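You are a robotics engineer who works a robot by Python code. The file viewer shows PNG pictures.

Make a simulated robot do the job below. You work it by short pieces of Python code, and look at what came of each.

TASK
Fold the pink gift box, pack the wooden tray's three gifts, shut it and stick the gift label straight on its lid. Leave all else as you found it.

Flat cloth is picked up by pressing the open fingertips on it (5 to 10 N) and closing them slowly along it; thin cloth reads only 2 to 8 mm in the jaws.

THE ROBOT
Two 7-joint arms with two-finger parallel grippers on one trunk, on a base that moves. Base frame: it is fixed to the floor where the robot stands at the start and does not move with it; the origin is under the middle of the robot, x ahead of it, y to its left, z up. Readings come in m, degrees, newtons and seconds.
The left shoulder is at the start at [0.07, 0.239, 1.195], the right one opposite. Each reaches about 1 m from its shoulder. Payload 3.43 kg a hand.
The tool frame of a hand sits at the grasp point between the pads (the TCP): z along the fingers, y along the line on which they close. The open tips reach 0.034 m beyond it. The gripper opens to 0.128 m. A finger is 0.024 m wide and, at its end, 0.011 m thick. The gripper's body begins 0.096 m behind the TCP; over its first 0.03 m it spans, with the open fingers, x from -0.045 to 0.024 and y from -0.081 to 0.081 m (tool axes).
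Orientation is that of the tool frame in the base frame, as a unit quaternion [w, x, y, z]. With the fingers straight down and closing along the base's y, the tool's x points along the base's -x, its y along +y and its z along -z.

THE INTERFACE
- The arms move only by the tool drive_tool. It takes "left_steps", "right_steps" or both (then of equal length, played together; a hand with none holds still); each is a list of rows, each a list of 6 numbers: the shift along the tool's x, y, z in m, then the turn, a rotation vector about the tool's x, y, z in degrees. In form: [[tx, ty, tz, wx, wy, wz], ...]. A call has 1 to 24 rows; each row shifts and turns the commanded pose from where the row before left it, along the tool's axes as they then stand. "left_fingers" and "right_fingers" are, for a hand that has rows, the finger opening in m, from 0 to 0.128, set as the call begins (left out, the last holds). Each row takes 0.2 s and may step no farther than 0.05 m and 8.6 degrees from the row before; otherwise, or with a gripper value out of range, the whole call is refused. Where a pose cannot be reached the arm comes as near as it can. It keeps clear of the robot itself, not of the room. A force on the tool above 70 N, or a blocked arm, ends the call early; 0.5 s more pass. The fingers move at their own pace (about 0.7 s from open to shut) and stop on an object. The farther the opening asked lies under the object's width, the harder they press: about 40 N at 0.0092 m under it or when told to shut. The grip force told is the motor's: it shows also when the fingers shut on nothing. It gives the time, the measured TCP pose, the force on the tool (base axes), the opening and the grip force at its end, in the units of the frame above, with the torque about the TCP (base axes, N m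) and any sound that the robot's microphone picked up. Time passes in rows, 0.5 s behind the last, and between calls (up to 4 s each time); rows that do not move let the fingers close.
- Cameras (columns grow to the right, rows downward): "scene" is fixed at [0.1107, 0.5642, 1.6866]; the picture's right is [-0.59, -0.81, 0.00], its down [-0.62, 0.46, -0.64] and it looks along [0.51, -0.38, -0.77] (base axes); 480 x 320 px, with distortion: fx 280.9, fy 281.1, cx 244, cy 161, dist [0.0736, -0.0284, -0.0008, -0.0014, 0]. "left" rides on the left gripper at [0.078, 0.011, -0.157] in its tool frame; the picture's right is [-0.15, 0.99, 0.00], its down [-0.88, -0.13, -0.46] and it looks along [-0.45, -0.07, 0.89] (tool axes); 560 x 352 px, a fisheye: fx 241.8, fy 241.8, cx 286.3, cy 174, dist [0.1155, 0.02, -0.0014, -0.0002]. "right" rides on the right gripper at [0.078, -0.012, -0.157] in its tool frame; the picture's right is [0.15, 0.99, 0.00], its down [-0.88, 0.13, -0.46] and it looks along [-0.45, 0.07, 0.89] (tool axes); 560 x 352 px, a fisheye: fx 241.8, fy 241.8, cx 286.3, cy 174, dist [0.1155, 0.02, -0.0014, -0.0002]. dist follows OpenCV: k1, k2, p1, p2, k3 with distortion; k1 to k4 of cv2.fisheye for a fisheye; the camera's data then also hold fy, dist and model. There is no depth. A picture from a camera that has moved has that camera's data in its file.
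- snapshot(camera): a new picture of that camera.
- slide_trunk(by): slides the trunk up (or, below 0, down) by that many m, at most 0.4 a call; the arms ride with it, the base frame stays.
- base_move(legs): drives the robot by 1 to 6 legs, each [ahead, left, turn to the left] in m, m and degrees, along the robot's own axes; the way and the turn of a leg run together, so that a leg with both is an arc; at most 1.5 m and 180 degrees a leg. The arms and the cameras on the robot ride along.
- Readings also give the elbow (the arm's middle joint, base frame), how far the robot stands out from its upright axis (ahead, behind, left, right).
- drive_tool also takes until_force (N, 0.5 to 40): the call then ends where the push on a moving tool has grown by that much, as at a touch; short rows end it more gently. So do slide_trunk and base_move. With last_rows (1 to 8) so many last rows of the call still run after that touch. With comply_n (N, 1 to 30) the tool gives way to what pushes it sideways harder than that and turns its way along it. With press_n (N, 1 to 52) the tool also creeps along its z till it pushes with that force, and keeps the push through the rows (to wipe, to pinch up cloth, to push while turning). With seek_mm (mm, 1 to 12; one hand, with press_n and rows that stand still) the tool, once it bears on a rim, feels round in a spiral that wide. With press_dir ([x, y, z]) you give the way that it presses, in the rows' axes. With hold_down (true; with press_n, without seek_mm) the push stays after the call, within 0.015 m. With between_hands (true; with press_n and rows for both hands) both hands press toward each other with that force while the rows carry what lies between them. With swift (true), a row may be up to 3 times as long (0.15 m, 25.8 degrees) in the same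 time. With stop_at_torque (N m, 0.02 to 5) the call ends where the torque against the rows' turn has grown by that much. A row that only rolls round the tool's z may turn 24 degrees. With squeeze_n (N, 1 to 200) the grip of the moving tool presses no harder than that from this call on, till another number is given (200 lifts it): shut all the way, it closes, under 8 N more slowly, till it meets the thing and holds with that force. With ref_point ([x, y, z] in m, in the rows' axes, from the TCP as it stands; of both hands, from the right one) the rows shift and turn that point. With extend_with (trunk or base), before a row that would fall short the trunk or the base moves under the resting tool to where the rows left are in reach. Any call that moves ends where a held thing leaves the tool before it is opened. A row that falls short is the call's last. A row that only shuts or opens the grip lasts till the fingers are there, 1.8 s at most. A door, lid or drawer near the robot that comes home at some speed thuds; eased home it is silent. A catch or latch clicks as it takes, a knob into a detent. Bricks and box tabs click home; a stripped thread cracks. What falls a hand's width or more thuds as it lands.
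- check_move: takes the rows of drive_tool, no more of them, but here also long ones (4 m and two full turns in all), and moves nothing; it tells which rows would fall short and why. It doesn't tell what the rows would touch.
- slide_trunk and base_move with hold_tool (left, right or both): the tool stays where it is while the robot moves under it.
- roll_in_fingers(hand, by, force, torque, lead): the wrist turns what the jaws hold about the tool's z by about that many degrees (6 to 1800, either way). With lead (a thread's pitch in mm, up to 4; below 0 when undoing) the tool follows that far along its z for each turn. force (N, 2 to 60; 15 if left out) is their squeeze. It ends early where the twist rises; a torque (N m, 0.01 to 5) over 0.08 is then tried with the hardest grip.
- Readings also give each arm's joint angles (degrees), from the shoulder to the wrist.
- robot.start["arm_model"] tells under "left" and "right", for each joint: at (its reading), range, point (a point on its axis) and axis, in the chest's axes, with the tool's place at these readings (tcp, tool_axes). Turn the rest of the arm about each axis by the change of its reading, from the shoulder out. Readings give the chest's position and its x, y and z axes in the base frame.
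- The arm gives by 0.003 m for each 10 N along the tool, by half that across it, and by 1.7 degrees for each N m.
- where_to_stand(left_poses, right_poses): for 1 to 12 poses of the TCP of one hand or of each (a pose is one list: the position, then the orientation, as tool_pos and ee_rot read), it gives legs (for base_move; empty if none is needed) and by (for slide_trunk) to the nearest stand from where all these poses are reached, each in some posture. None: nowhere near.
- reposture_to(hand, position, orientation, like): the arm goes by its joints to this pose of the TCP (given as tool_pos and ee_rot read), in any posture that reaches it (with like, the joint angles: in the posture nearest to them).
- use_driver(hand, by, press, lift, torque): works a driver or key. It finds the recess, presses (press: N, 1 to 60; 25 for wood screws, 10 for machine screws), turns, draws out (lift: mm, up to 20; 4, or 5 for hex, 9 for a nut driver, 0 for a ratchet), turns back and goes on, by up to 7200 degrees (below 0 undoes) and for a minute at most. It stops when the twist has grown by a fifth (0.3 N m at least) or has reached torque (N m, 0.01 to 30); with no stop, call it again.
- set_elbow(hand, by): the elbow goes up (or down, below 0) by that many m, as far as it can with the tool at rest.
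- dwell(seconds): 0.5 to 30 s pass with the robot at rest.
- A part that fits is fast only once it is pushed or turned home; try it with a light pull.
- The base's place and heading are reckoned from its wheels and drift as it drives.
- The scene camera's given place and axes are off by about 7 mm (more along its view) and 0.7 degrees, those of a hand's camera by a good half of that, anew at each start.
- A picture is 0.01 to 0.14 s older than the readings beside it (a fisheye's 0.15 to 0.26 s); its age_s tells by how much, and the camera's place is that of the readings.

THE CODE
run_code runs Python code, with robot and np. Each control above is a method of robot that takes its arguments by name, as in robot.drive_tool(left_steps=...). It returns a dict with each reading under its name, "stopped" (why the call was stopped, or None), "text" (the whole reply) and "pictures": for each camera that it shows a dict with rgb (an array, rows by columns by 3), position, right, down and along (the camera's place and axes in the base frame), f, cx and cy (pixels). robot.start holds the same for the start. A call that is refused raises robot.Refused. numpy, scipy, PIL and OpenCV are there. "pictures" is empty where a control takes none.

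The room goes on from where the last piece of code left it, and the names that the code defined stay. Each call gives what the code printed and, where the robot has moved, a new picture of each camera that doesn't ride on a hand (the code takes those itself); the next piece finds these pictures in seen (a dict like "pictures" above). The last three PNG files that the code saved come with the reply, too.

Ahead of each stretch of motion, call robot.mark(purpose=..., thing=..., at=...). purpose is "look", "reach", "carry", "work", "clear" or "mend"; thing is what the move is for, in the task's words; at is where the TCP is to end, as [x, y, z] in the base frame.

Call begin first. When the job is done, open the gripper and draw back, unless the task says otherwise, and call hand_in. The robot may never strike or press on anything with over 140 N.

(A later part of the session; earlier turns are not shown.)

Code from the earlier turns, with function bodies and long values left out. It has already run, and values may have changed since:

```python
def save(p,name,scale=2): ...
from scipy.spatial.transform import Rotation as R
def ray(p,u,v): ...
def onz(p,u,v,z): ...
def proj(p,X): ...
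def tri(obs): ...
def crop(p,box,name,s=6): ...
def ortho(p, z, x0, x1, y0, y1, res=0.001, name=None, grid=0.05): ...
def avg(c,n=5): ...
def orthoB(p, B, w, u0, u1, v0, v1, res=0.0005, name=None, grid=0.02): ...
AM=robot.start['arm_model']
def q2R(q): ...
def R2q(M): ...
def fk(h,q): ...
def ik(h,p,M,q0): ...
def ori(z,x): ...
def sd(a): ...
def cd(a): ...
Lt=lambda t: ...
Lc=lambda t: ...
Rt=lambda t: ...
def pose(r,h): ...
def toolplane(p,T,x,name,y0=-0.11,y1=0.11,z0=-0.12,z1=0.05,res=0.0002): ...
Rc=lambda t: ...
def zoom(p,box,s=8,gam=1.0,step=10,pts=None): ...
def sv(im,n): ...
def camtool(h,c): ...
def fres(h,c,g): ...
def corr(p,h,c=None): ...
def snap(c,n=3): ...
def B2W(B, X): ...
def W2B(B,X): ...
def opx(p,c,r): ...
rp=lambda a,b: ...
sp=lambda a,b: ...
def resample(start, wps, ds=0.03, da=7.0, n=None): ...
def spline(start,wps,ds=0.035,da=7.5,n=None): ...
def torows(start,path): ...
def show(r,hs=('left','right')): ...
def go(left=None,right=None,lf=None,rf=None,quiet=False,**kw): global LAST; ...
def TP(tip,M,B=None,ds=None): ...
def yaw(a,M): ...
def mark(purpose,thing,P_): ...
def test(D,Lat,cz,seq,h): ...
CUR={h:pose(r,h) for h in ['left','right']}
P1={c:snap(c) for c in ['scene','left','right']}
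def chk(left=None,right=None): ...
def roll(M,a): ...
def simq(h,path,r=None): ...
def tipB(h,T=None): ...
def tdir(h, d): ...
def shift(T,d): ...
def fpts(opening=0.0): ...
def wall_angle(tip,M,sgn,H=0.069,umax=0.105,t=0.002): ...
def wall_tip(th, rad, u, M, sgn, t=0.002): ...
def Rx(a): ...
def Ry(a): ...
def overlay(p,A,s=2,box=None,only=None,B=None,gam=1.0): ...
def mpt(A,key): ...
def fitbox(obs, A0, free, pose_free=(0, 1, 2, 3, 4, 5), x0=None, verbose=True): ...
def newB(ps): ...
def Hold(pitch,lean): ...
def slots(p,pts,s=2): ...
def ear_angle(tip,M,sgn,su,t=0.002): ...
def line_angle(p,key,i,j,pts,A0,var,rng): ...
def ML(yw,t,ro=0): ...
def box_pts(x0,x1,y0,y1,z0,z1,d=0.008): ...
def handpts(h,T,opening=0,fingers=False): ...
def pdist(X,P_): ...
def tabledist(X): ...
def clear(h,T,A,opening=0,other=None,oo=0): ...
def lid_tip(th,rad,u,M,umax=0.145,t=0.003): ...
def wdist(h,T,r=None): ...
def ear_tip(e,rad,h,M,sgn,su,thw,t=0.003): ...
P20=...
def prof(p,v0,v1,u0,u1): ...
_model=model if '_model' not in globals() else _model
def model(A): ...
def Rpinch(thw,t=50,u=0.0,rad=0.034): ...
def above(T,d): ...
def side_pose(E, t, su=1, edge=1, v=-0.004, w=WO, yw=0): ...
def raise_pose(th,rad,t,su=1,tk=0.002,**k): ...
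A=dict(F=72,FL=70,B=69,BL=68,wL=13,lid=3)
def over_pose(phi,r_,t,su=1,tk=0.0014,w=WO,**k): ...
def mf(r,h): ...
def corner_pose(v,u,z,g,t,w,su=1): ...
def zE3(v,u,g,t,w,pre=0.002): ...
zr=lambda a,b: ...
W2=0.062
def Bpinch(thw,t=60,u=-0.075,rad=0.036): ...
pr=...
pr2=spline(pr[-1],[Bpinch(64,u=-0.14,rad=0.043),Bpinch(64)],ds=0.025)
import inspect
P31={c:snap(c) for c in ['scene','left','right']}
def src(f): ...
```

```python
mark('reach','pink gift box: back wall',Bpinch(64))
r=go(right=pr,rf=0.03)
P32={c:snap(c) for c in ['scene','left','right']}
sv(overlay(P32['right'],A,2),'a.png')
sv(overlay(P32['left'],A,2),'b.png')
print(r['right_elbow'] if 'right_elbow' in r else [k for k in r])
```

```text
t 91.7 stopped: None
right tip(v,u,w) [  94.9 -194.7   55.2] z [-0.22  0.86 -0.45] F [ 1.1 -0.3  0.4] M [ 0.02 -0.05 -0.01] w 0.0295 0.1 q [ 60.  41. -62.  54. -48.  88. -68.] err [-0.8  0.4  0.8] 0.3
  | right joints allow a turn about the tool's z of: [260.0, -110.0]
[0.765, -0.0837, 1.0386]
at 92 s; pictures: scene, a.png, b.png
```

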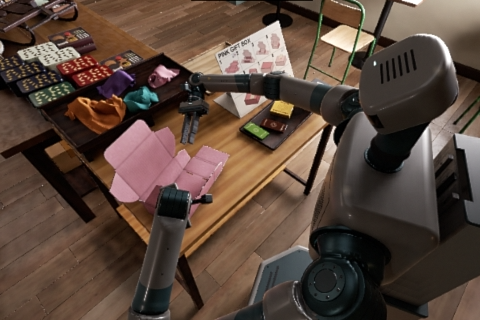

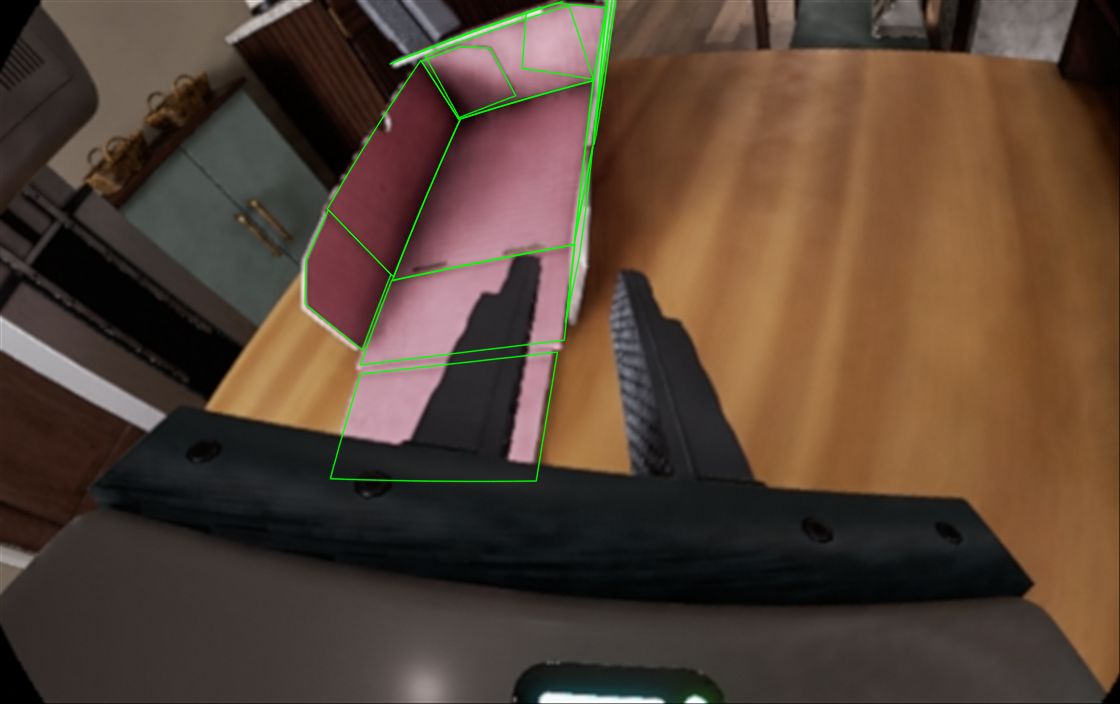

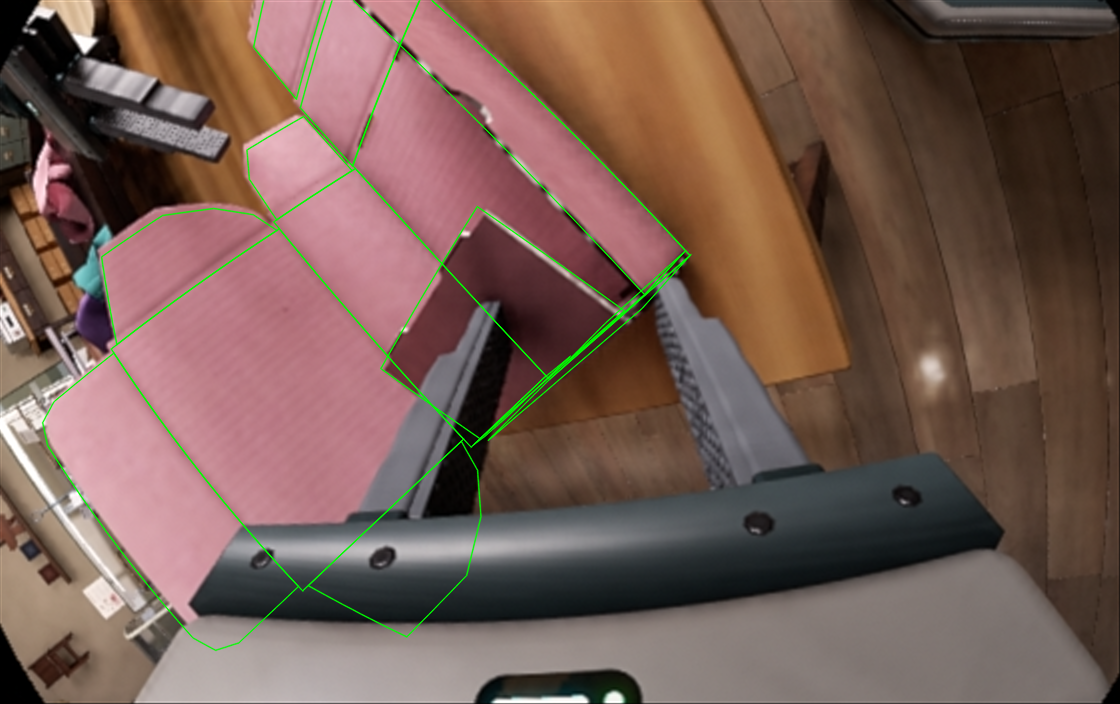

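```python
r=go(right=pr2,rf=0.03)
arc=[Bpinch(64)]*3+[Bpinch(a) for a in (68,73,78,83,87,90)]
for T,a in ((Bpinch(64),64),(Bpinch(90),90)):
    A2=dict(A,B=a); print(clear('right',T,A2,0.003,CUR['left'],W2)); print('L',clear('left',CUR['left'],A2,W2))
chk(right=arc)
P33={c:snap(c) for c in ['left','right']}
sv(overlay(P33['right'],A,2),'a.png')
```

```text
t 93.2 stopped: None
right tip(v,u,w) [ 83.8 -73.8  33.3] z [-0.22  0.86 -0.45] F [ 0.7 -0.3 -0.8] M [-0.01 -0.    0.01] w 0.0295 0.0 q [ 59.  36. -66.  64. -50.  75. -61.] err [-0.4  1.3  2.3] 0.3
  | right joints allow a turn about the tool's z of: [270.0, -110.0]
body: wR 18 table 25 BR 41 | fing: B 1 BR 1 wR 3 | hands 173
L body: iL 118 oL 121 F 122 | fing: iL 1 F 4 FL 4 | 
body: wR 18 BR 41 iR 62 | fing: B 1 BR 1 wR 3 | hands 161
L body: wL 79 tuck 82 lid 84 | fing: iL 1 F 4 FL 4 | 
every row is in reach
at 93 s; pictures: scene, a.png
```

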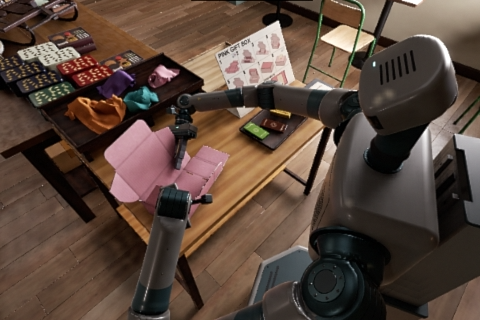

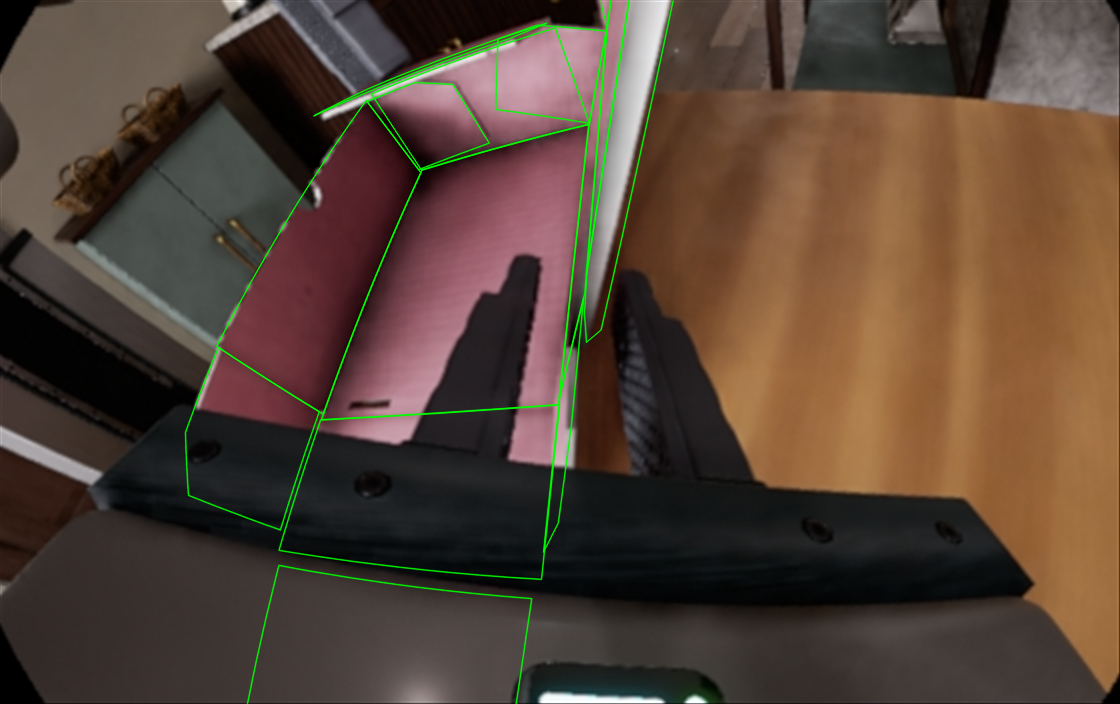

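```python
mark('work','pink gift box: back wall',Bpinch(90))
r=go(right=[Bpinch(64)]*2+[Bpinch(a) for a in (67,72,78,83,87,90)],rf=0.0,squeeze_n=30)
show(r,['left'])
A['B']=90
P34={c:snap(c) for c in ['scene','left','right']}
sv(overlay(P34['right'],A,2),'a.png')
sv(overlay(P34['left'],A,2),'b.png')
```

```text
t 96.3 stopped: None
right tip(v,u,w) [ 67.8 -75.   36.3] z [-0.    0.87 -0.5 ] F [ 1.8 -2.1 -0.1] M [0.15 0.2  0.11] w 0.0022 40.4 q [ 52.  45. -62.  85. -60.  56. -71.] err [-0.6 -0.   1.5] 0.2
  | right joints allow a turn about the tool's z of: [300.0, -100.0]
t 96.3 stopped: None
left tip(v,u,w) [-47.8  95.5  71. ] z [ 0.35 -0.3  -0.89] F [-1.2  2.9  2.2] M [ 0.04  0.03 -0.06] w 0.0618 1.1 q [ 51.  31. -55. 128.  52. -95. 122.] err [ 0.7  0.9 -1.1] 0.7
  | right joints allow a turn about the tool's z of: [300.0, -100.0]
at 96 s; pictures: scene, a.png, b.png
```

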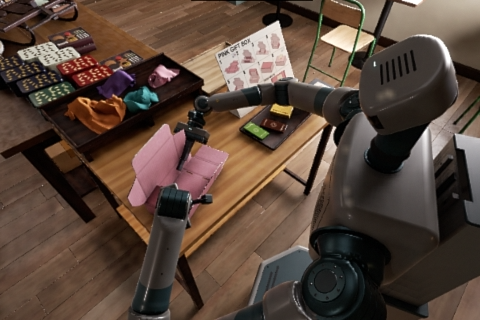

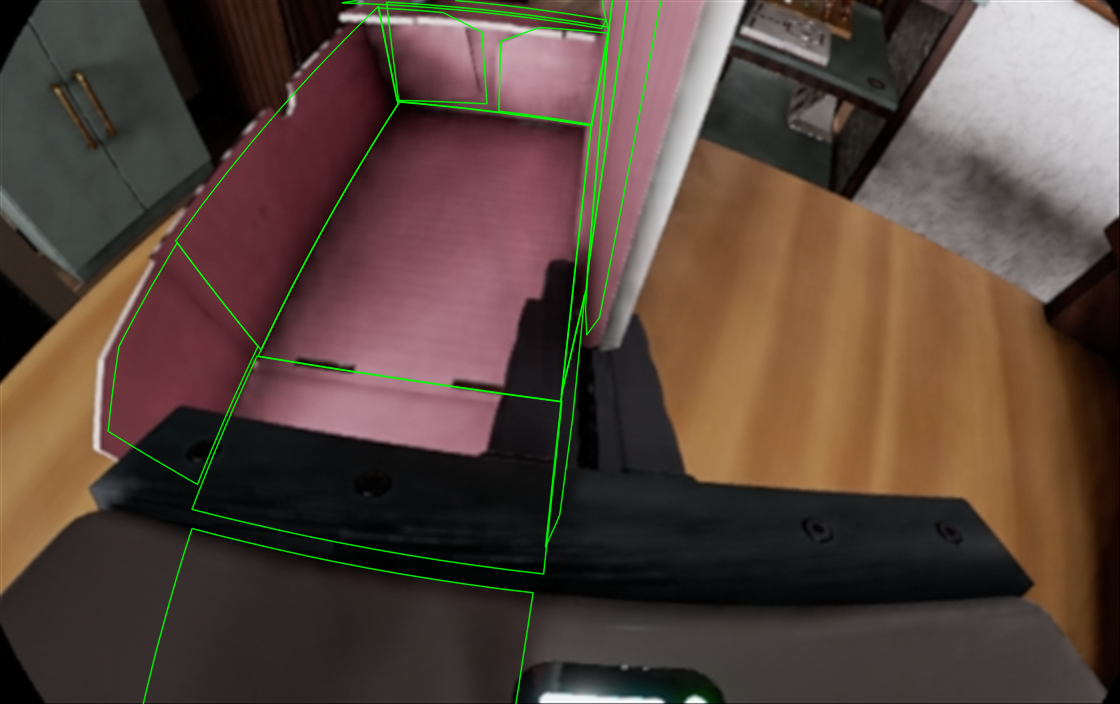

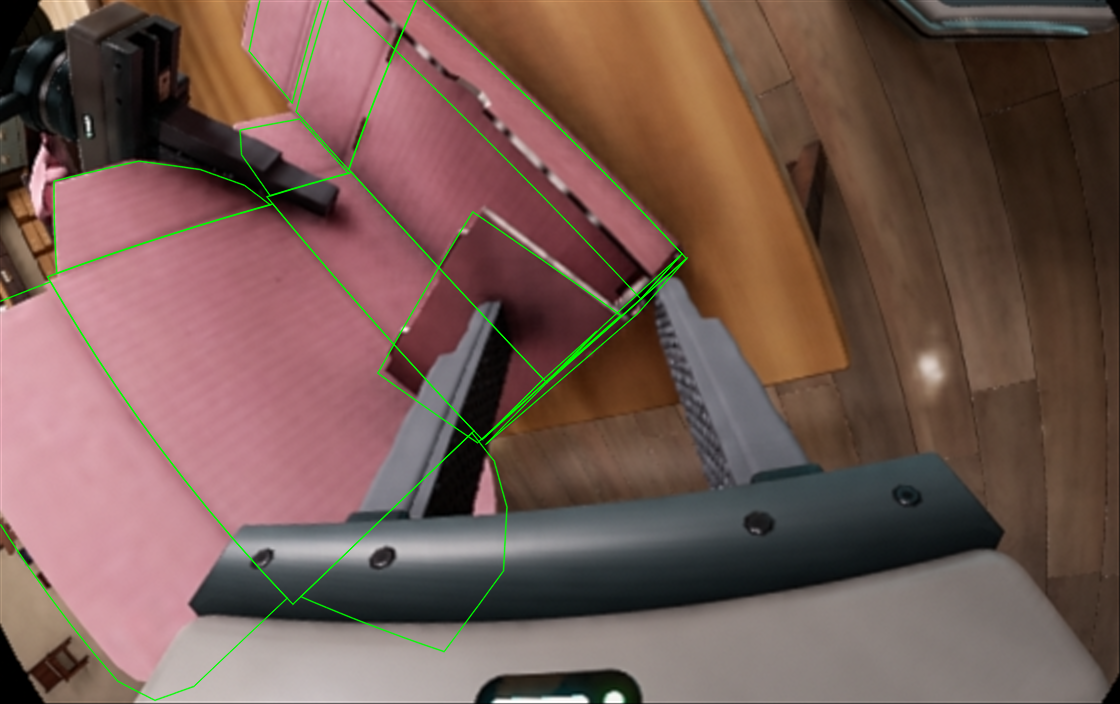

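```python
sv(zoom(P34['left'],(270,90,380,190),10,gam=0.7),'a.png')
sv(zoom(P32['left'],(270,90,380,190),10,gam=0.7),'b.png')
sv(zoom(P34['right'],(140,0,320,90),7,gam=0.7),'c.png')
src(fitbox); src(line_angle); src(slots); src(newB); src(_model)
```

```text
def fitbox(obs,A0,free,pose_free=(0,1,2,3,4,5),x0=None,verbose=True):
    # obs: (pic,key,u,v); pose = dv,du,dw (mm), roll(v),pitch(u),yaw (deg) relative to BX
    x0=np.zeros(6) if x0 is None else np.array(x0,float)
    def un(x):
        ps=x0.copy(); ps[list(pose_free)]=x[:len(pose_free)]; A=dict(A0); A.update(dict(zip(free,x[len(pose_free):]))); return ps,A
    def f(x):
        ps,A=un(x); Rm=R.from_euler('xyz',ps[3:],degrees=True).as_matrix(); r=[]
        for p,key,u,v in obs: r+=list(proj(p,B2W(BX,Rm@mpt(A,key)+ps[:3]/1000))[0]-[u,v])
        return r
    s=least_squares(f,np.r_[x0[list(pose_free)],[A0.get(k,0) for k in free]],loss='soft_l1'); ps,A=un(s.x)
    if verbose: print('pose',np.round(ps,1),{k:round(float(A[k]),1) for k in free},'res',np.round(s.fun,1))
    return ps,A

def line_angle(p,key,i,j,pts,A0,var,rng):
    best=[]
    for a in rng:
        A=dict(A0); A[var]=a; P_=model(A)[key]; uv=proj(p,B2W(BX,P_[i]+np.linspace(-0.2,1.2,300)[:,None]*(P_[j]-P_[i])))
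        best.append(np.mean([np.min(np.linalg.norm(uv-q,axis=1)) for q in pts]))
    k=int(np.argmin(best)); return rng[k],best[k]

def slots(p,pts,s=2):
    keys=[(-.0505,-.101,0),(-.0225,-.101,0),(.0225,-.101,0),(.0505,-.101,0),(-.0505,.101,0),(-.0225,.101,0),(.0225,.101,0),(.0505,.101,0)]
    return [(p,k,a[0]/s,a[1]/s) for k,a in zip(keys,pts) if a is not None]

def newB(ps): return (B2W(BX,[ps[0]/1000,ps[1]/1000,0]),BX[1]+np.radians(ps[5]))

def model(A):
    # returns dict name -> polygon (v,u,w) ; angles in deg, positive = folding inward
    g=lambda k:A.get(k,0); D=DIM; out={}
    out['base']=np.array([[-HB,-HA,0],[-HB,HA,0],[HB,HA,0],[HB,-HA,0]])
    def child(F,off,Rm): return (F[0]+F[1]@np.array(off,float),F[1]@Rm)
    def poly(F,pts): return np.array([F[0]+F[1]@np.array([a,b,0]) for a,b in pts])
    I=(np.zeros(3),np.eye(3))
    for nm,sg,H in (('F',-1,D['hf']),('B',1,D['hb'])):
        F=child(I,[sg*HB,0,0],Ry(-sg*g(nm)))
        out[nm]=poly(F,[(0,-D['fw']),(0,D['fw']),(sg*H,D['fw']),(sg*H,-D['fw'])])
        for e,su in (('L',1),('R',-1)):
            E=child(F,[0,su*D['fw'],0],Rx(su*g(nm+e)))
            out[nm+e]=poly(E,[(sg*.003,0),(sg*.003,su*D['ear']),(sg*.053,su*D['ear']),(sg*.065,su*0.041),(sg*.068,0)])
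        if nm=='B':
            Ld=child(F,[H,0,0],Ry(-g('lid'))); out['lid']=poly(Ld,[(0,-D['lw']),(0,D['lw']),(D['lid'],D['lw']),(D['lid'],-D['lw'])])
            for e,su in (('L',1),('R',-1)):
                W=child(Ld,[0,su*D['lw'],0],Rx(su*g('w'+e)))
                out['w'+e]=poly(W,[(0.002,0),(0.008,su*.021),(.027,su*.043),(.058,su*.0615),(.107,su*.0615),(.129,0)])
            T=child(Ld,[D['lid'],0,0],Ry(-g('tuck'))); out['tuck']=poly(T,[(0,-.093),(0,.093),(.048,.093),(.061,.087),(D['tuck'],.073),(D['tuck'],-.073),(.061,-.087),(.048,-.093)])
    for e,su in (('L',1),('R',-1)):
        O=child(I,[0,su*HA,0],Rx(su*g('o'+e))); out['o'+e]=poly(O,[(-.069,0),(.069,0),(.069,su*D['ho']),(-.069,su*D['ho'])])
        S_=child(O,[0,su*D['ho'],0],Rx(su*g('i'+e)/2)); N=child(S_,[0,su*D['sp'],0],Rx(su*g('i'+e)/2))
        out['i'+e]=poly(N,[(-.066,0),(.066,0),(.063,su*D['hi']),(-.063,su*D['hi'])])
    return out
at 96 s; pictures: a.png, b.png, c.png
```

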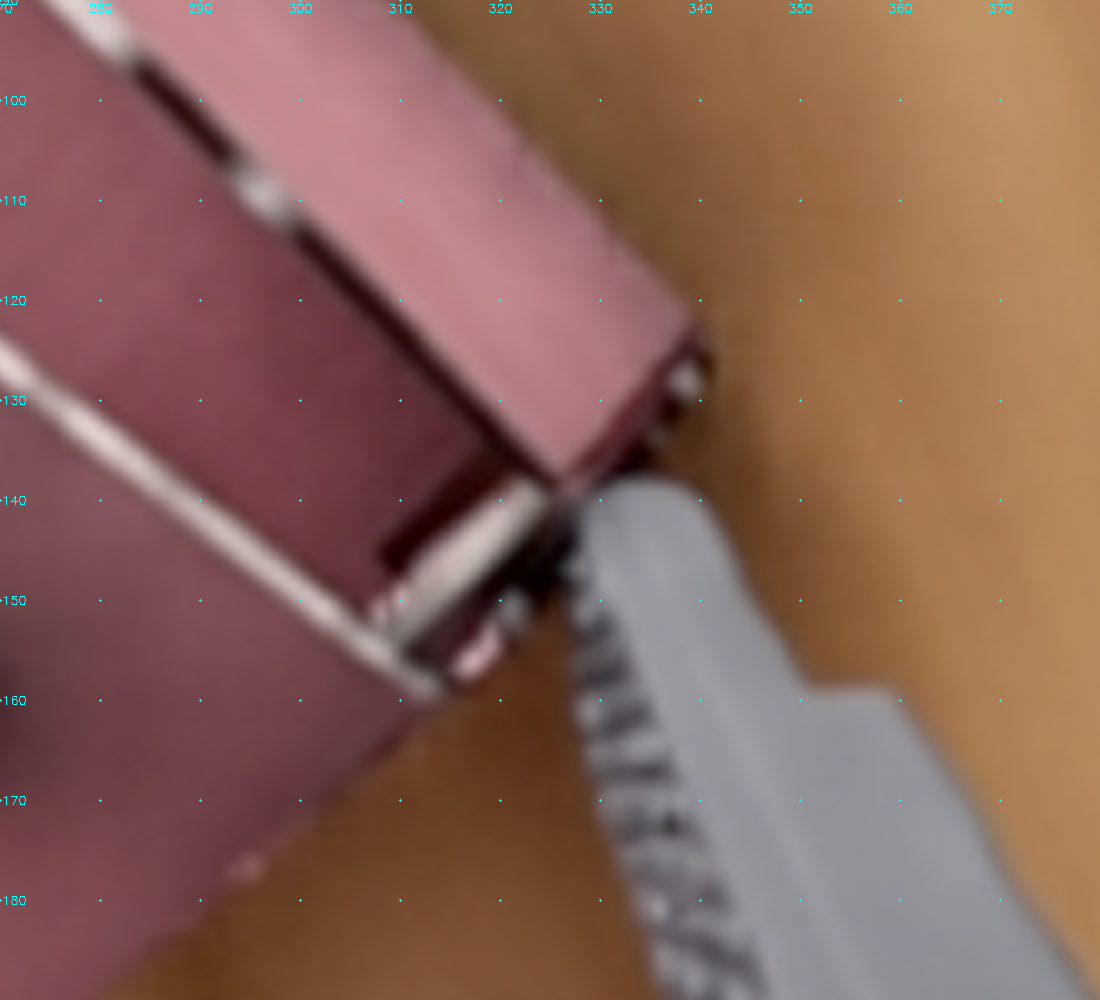

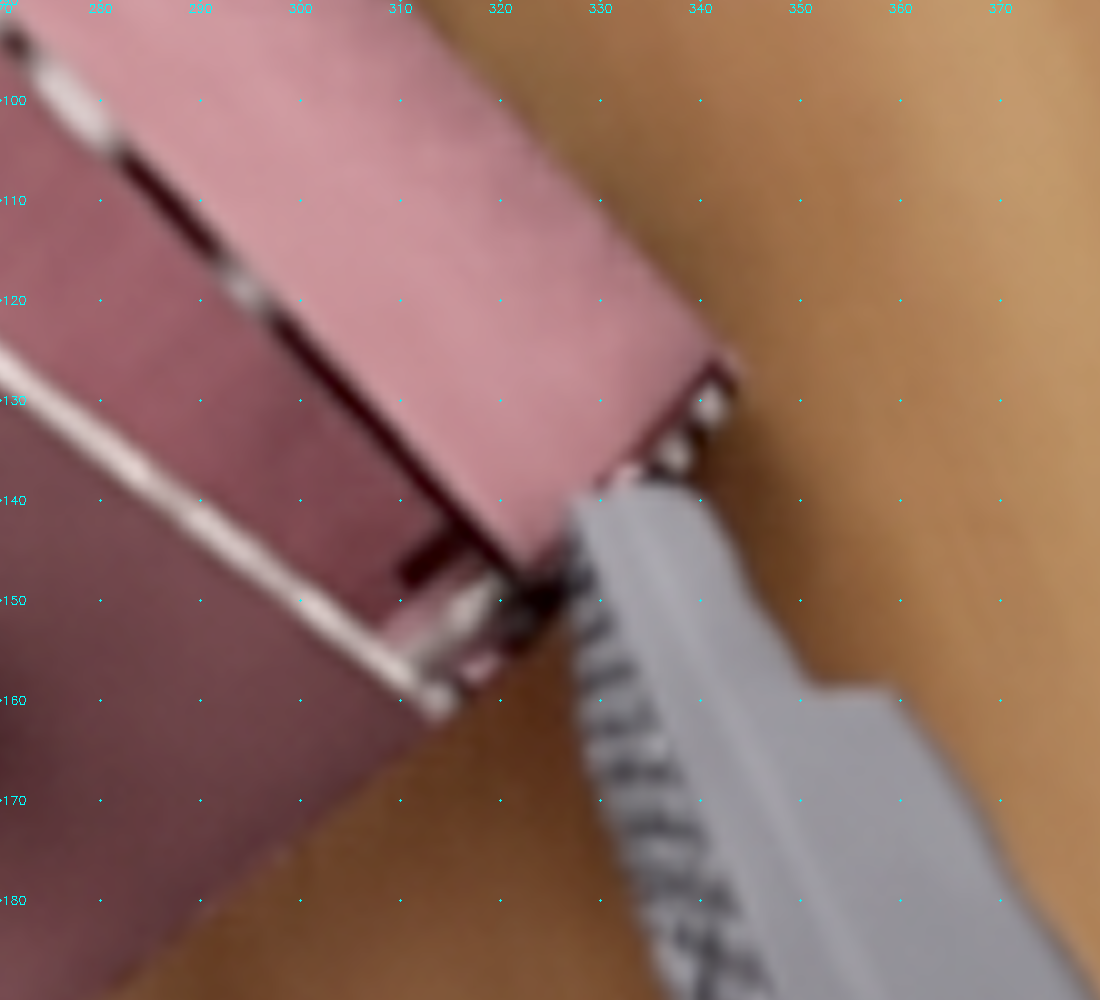

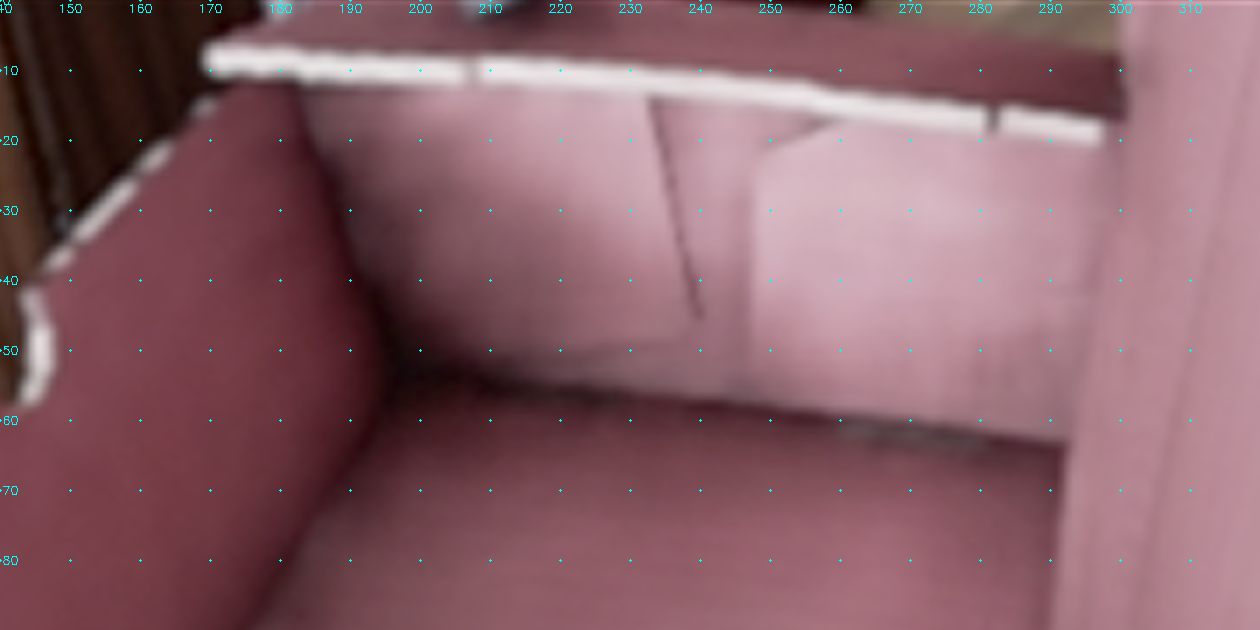

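```python
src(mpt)
sv(zoom(P34['right'],(110,160,290,230),7,gam=0.9),'a.png')
sv(zoom(P34['left'],(140,0,260,110),9,gam=0.9),'b.png')
sv(zoom(P34['right'],(30,40,200,240),5,gam=0.8),'c.png')
```

```text
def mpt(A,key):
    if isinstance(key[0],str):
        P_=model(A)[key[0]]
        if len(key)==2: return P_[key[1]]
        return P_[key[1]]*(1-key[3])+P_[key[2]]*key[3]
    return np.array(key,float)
at 96 s; pictures: a.png, b.png, c.png
```

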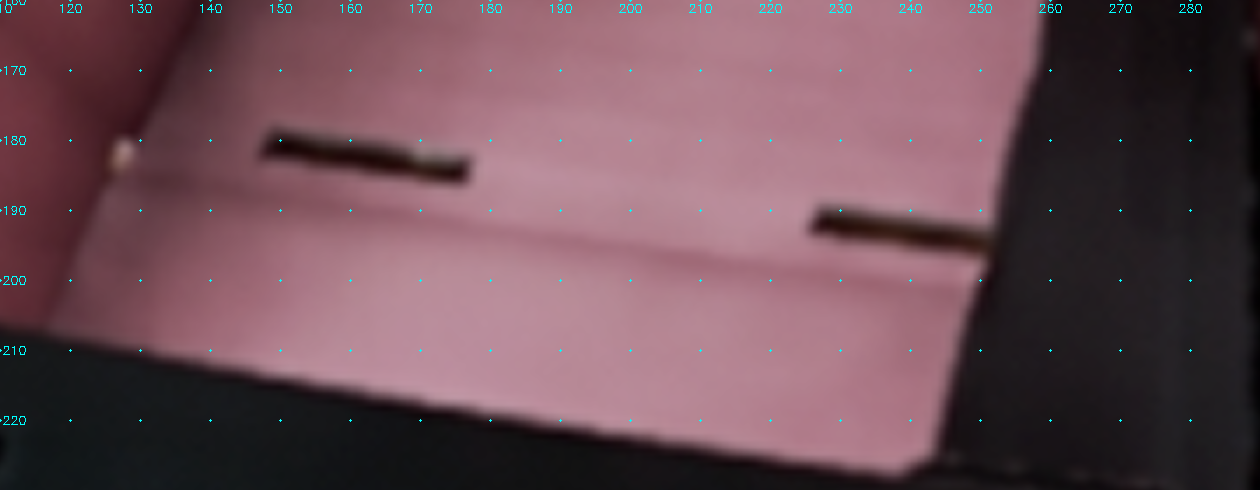

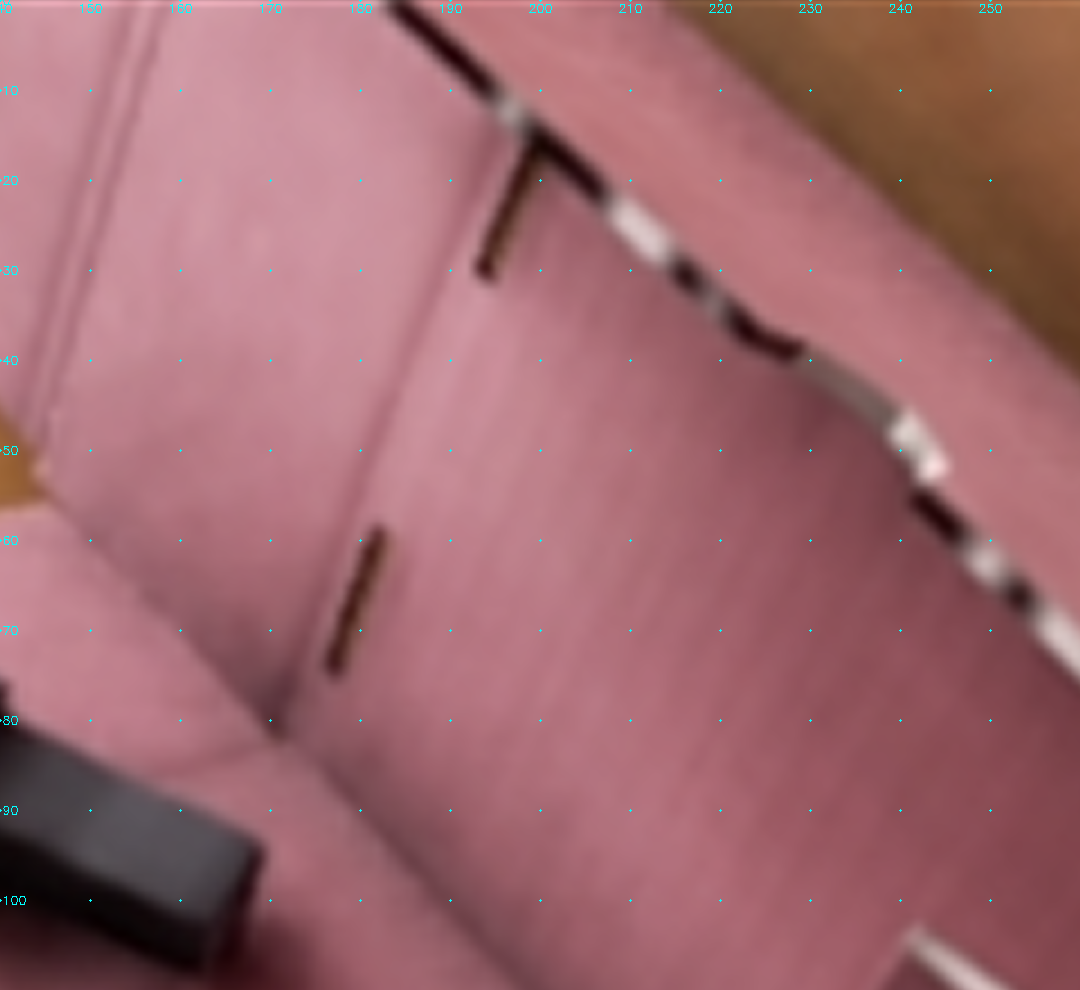

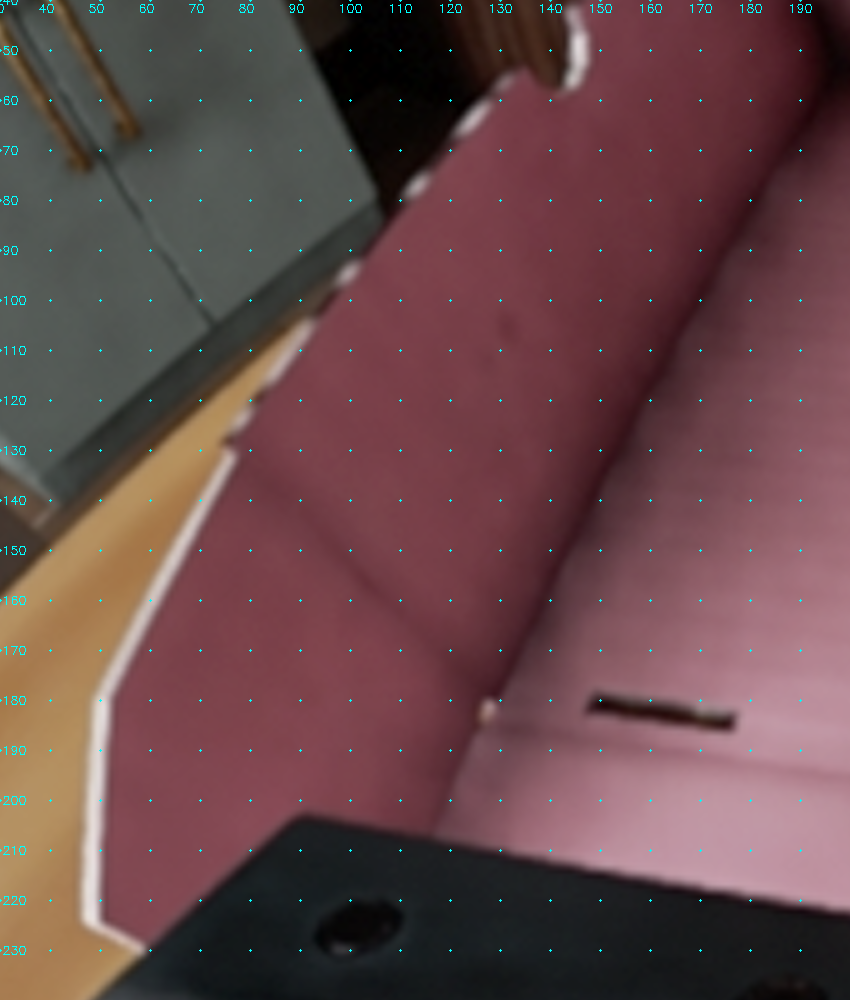

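```python
pL,pR=P34['left'],P34['right']
obs=[(pR,(-.0505,-.1005,0),147.7,180.3),(pR,(-.0225,-.1005,0),177.2,184.2),(pR,(.0225,-.1005,0),226,191.3),
 (pR,(.0225,.1005,0),260,61.3),(pR,(.0505,.1005,0),281,63.3),
 (pL,(-.0225,-.1005,0),193.6,30.8),(pL,(.0225,-.1005,0),182.3,58.8),(pL,(.0505,-.1005,0),176.8,74.7),
 (pL,('F',2),325.7,139.5),(pR,('F',3),76,128.5),(pR,('FR',3),50,180),(pR,('FR',2),48,224.5),
 (pL,(-.0698,.1045,-.001),339,122.5),(pL,('iL',3),241,104),(pR,('iL',3),169.5,8.5),(pL,('oL',3),317,157)]
ps,A1=fitbox(obs,A,['F','oL','iL'],pose_free=(0,1,5))
ps,A1=fitbox(obs,A,['F','oL','iL'])
```

```text
pose [ 0.1 -5.7  0.   0.   0.   0.3] {'F': 81.1, 'oL': 84.6, 'iL': 84.8} res [-0.8 -0.6 -0.8 -0.   1.2  0.2  1.   0.1  0.5  0.9  0.4  0.9  0.6  1.4
  0.4  1.3 -5.4 -1.   1.6 -1.9 -0.5  0.7 -2.3 -0.9 -0.6 -0.6 -0.1 -1.5
  2.  -0.4  2.9 -0.7]
pose [-0.  -5.4 -0.1  0.4 -0.4  0. ] {'F': 80.7, 'oL': 84.7, 'iL': 84.4} res [-0.6 -0.5 -0.9  0.1  0.7  0.3  1.4 -0.5  0.9  0.3  1.4  0.8  1.3  1.2
  0.8  1.  -4.7 -1.3  1.2 -0.7 -0.4  1.5 -1.8 -0.6 -0.4  0.2 -0.1 -2.
  1.4 -0.5  2.8 -0.6]
at 96 s; pictures: none, as the robot has not moved
```

```python
BX=newB(ps); A.update(F=81,oL=85,iL=84)
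T=CUR['left']; Mb=R.from_euler('z',-BX[1]).as_matrix()@T[1]
E3=tipB('left')+Mb[:,1]*W2/2; print(E3, np.degrees(np.arccos(-Mb[2,2])), np.degrees(np.arctan2(-Mb[0,1],Mb[1,1])))
g0=np.degrees(np.arctan2(-Mb[0,1],Mb[1,1]))
pl=[corner_pose(E3[0]+dv,E3[1]+du,E3[2]+dz,g0,t,W2) for dv,du,dz,t in [(0.001,-0.002,0,26),(0.002,-0.0035,0,22),(0.003,-0.0045,0,17),(0.003,-0.005,-0.001,11),(0.003,-0.0055,-0.002,5),(0.003,-0.006,-0.004,0)]]
print(clear('left',pl[-1],dict(A,iL=132),W2,CUR['right'],0.003))
chk(left=pl); simq('left',pl)
```

```text
[-0.06883214  0.11771196  0.05770481] 28.000000000000007 49.104577258137105
body: tuck 17 lid 18 wL 27 | fing: oL 0 FL 0 iL 1 | hands 140
every row is in reach
2 [  56.   25.  -57.  119.   59. -103.  121.] 0.0 elb [-0.21  0.43  0.18]
5 [  62.   18.  -63.  105.   67. -112.  121.] 0.0 elb [-0.17  0.38  0.21]
at 96 s; pictures: scene
```

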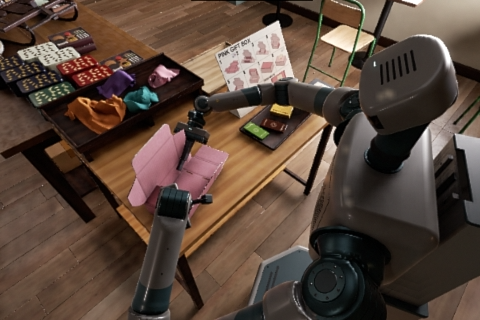

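```python
print(AM['left']['range'])
mark('work','pink gift box: left inner wall',pl[-1])
r=go(left=pl,until_force=10)
show(r,['right'])
A.update(iL=130,oL=88,F=84)
P35={c:snap(c) for c in ['left','right']}
sv(overlay(P35['right'],A,2),'a.png')
sv(overlay(P35['left'],A,2),'b.png')
sv(zoom(P35['left'],(240,80,380,190),8,gam=0.7),'c.png')
```

```text
[[-66.0, 170.0], [-23.0, 147.0], [-147.0, 147.0], [2.0, 144.0], [-164.0, 164.0], [-115.0, 115.0], [-172.0, 172.0]]
t 97.9 stopped: stopped in row 5 (left hand): the force on the tool changed by as much as was asked; the commanded pose now lies on the row's line, as far along as the tool got
left tip(v,u,w) [-44.3  93.7  65.7] z [ 0.18 -0.15 -0.97] F [-0.8  1.5  4.8] M [ 0.02 -0.09 -0.12] w 0.0621 3.2 q [  61.   26.  -64.  118.   63. -102.  124.] err [-8.1  7.5 11. ] 13.9
  | left joints allow a turn about the tool's z of: [310.0, -50.0]
  | stopped in row 5 (left hand): the force on the tool changed by as much as was asked; the commanded pose now lies on the row's line, as far along as the tool got
t 97.9 stopped: stopped in row 5 (left hand): the force on the tool changed by as much as was asked; the commanded pose now lies on the row's line, as far along as the tool got
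right tip(v,u,w) [ 69.  -71.9  36.9] z [ 0.    0.87 -0.5 ] F [ 0.4 -0.5 -0.3] M [0.06 0.08 0.05] w 0.0022 39.7 q [ 52.  45. -62.  85. -60.  56. -72.] err [ 0.5 -2.3  2. ] 0.3
  | left joints allow a turn about the tool's z of: [310.0, -50.0]
  | stopped in row 5 (left hand): the force on the tool changed by as much as was asked; the commanded pose now lies on the row's line, as far along as the tool got
at 98 s; pictures: scene, a.png, b.png, c.png
```

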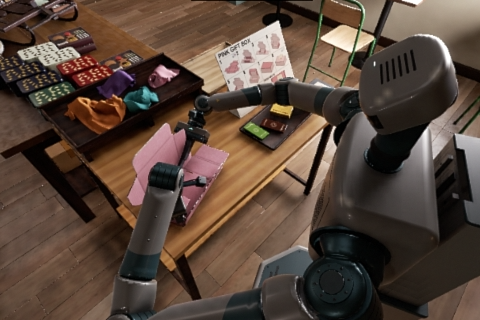

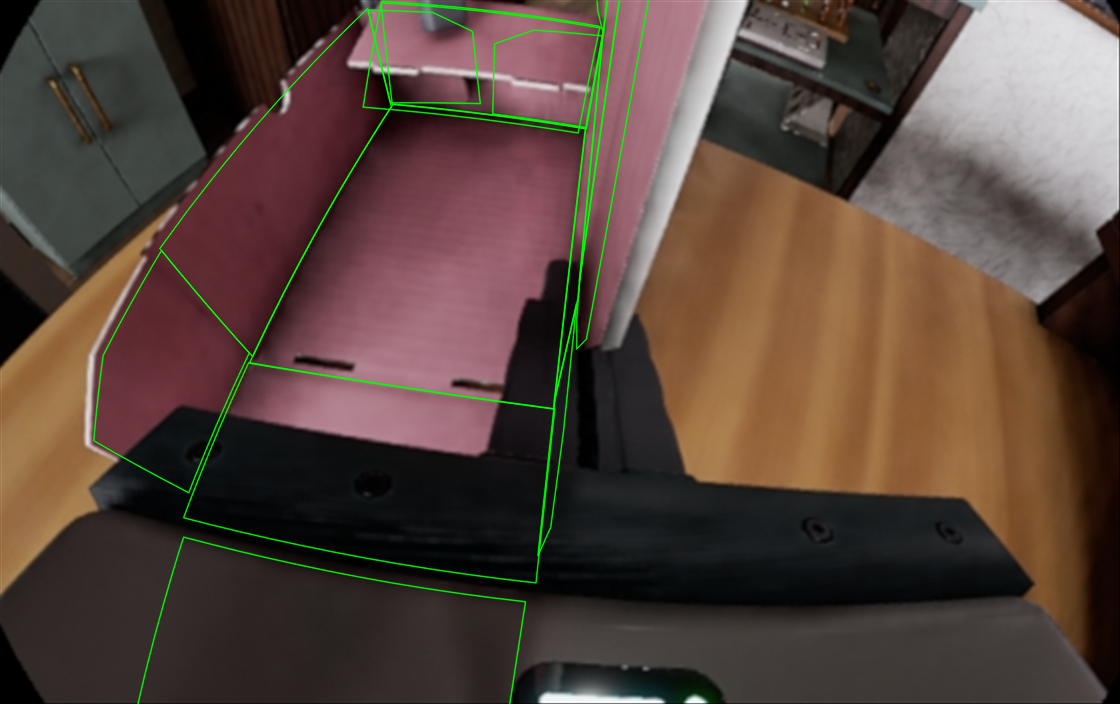

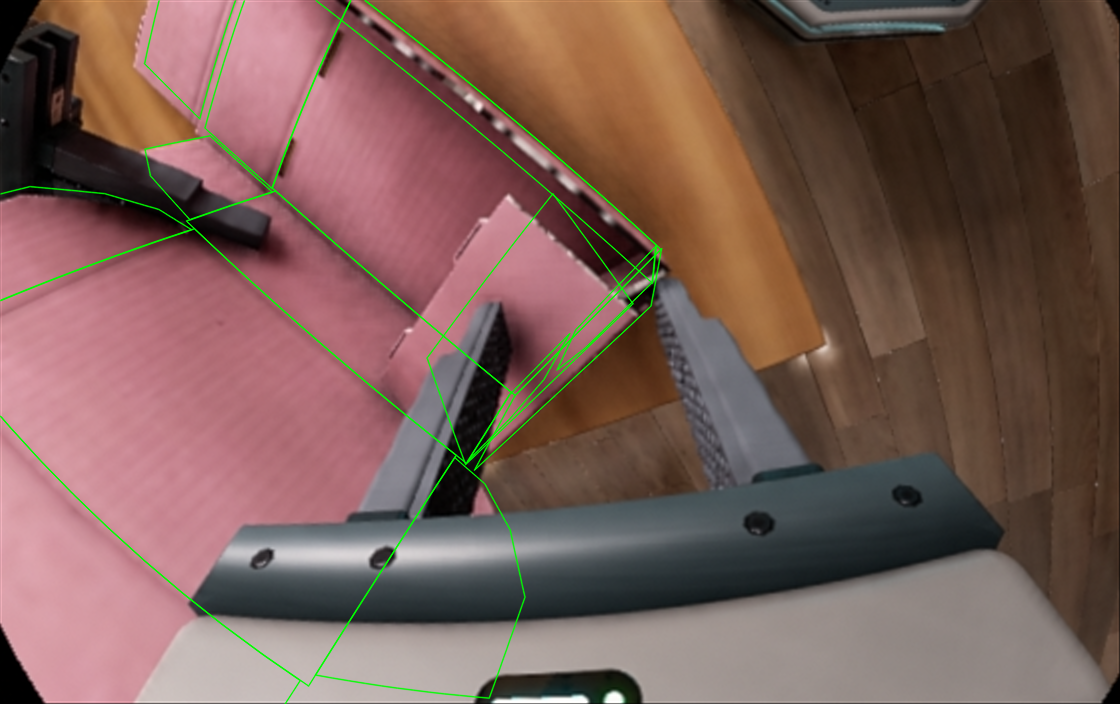

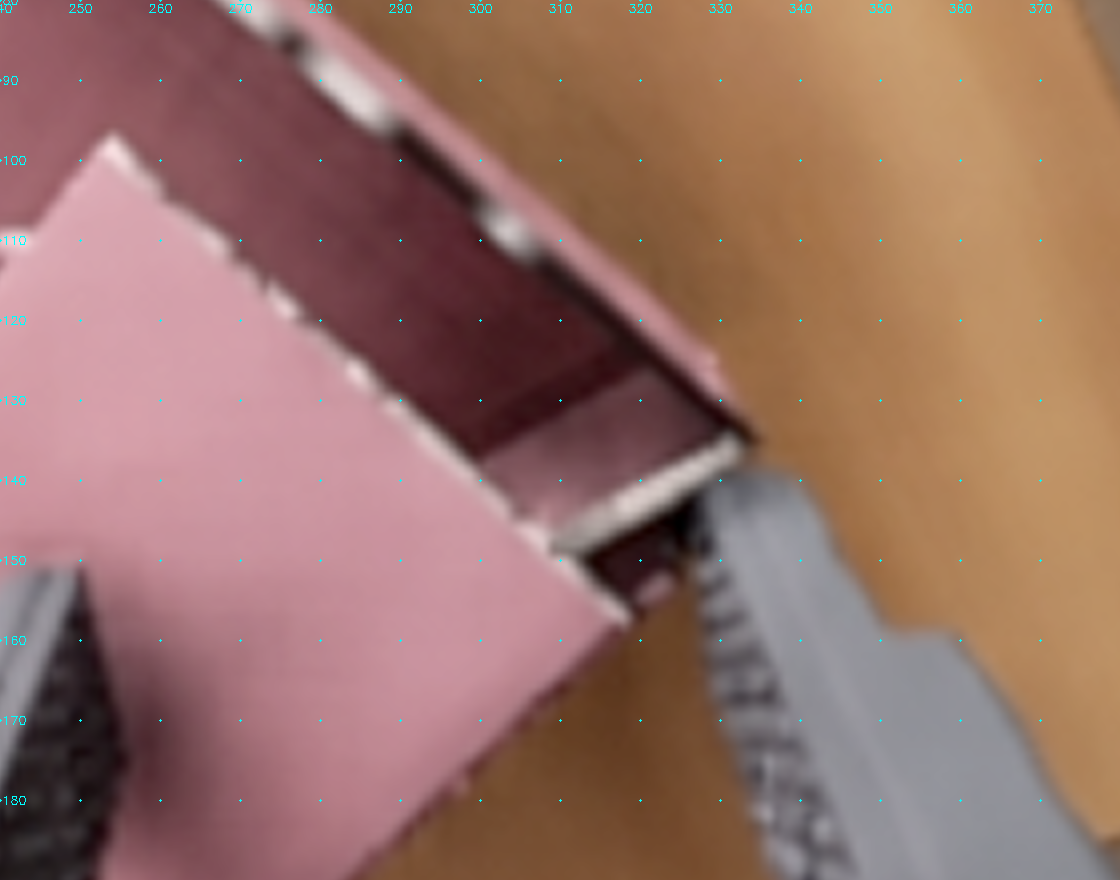

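```python
P35['scene']=snap('scene',6)
sv(zoom(P35['right'],(140,0,320,90),7,gam=0.7),'a.png')
sv(zoom(P35['scene'],(110,110,240,240),8,gam=0.8),'b.png')
sv(zoom(P35['left'],(170,90,350,260),6,gam=0.8),'c.png')
print(r['text'])
```

```text
time: 97.9
left_tool_pos: [0.5998, 0.4717, 0.9017]
left_ee_rot: [0.079, -0.621, 0.774, -0.091]
left_wrist_force: [-1.4, 0.9, 4.8]
left_moment: [0.06, -0.07, -0.12]
left_gripper_width: 0.0621
left_gripper_force: 3.2
left_joint angles: [61.0, 25.8, -63.6, 118.0, 62.7, -101.5, 123.9]
left_elbow: [0.3098, 0.6985, 1.0155]
right_tool_pos: [0.8022, 0.3558, 0.8568]
right_ee_rot: [-0.433, 0.436, 0.747, 0.254]
right_wrist_force: [0.6, -0.2, -0.3]
right_moment: [0.01, 0.1, 0.05]
right_gripper_width: 0.0022
right_gripper_force: 39.7
right_joint angles: [52.1, 45.0, -61.9, 84.8, -60.1, 55.9, -71.9]
right_elbow: [0.7441, -0.1249, 1.0095]
left joints allow a turn about the tool's z of: [310.0, -50.0]
trunk travel left (down, up): [-0.675, 0.265]
robot x, y, heading: [0.1728, 0.1276, 33.5]
stands out: [0.708, 0.299, 0.477, 0.608]
chest position: [0.1796, 0.1307, 1.1947]
chest axes: [[0.8348, 0.5506, -0.0038], [-0.5506, 0.8348, 0.0004], [0.0034, 0.0017, 1.0]]
stopped in row 5 (left hand): the force on the tool changed by as much as was asked; the commanded pose now lies on the row's line, as far along as the tool got
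at 98 s; pictures: a.png, b.png, c.png
```

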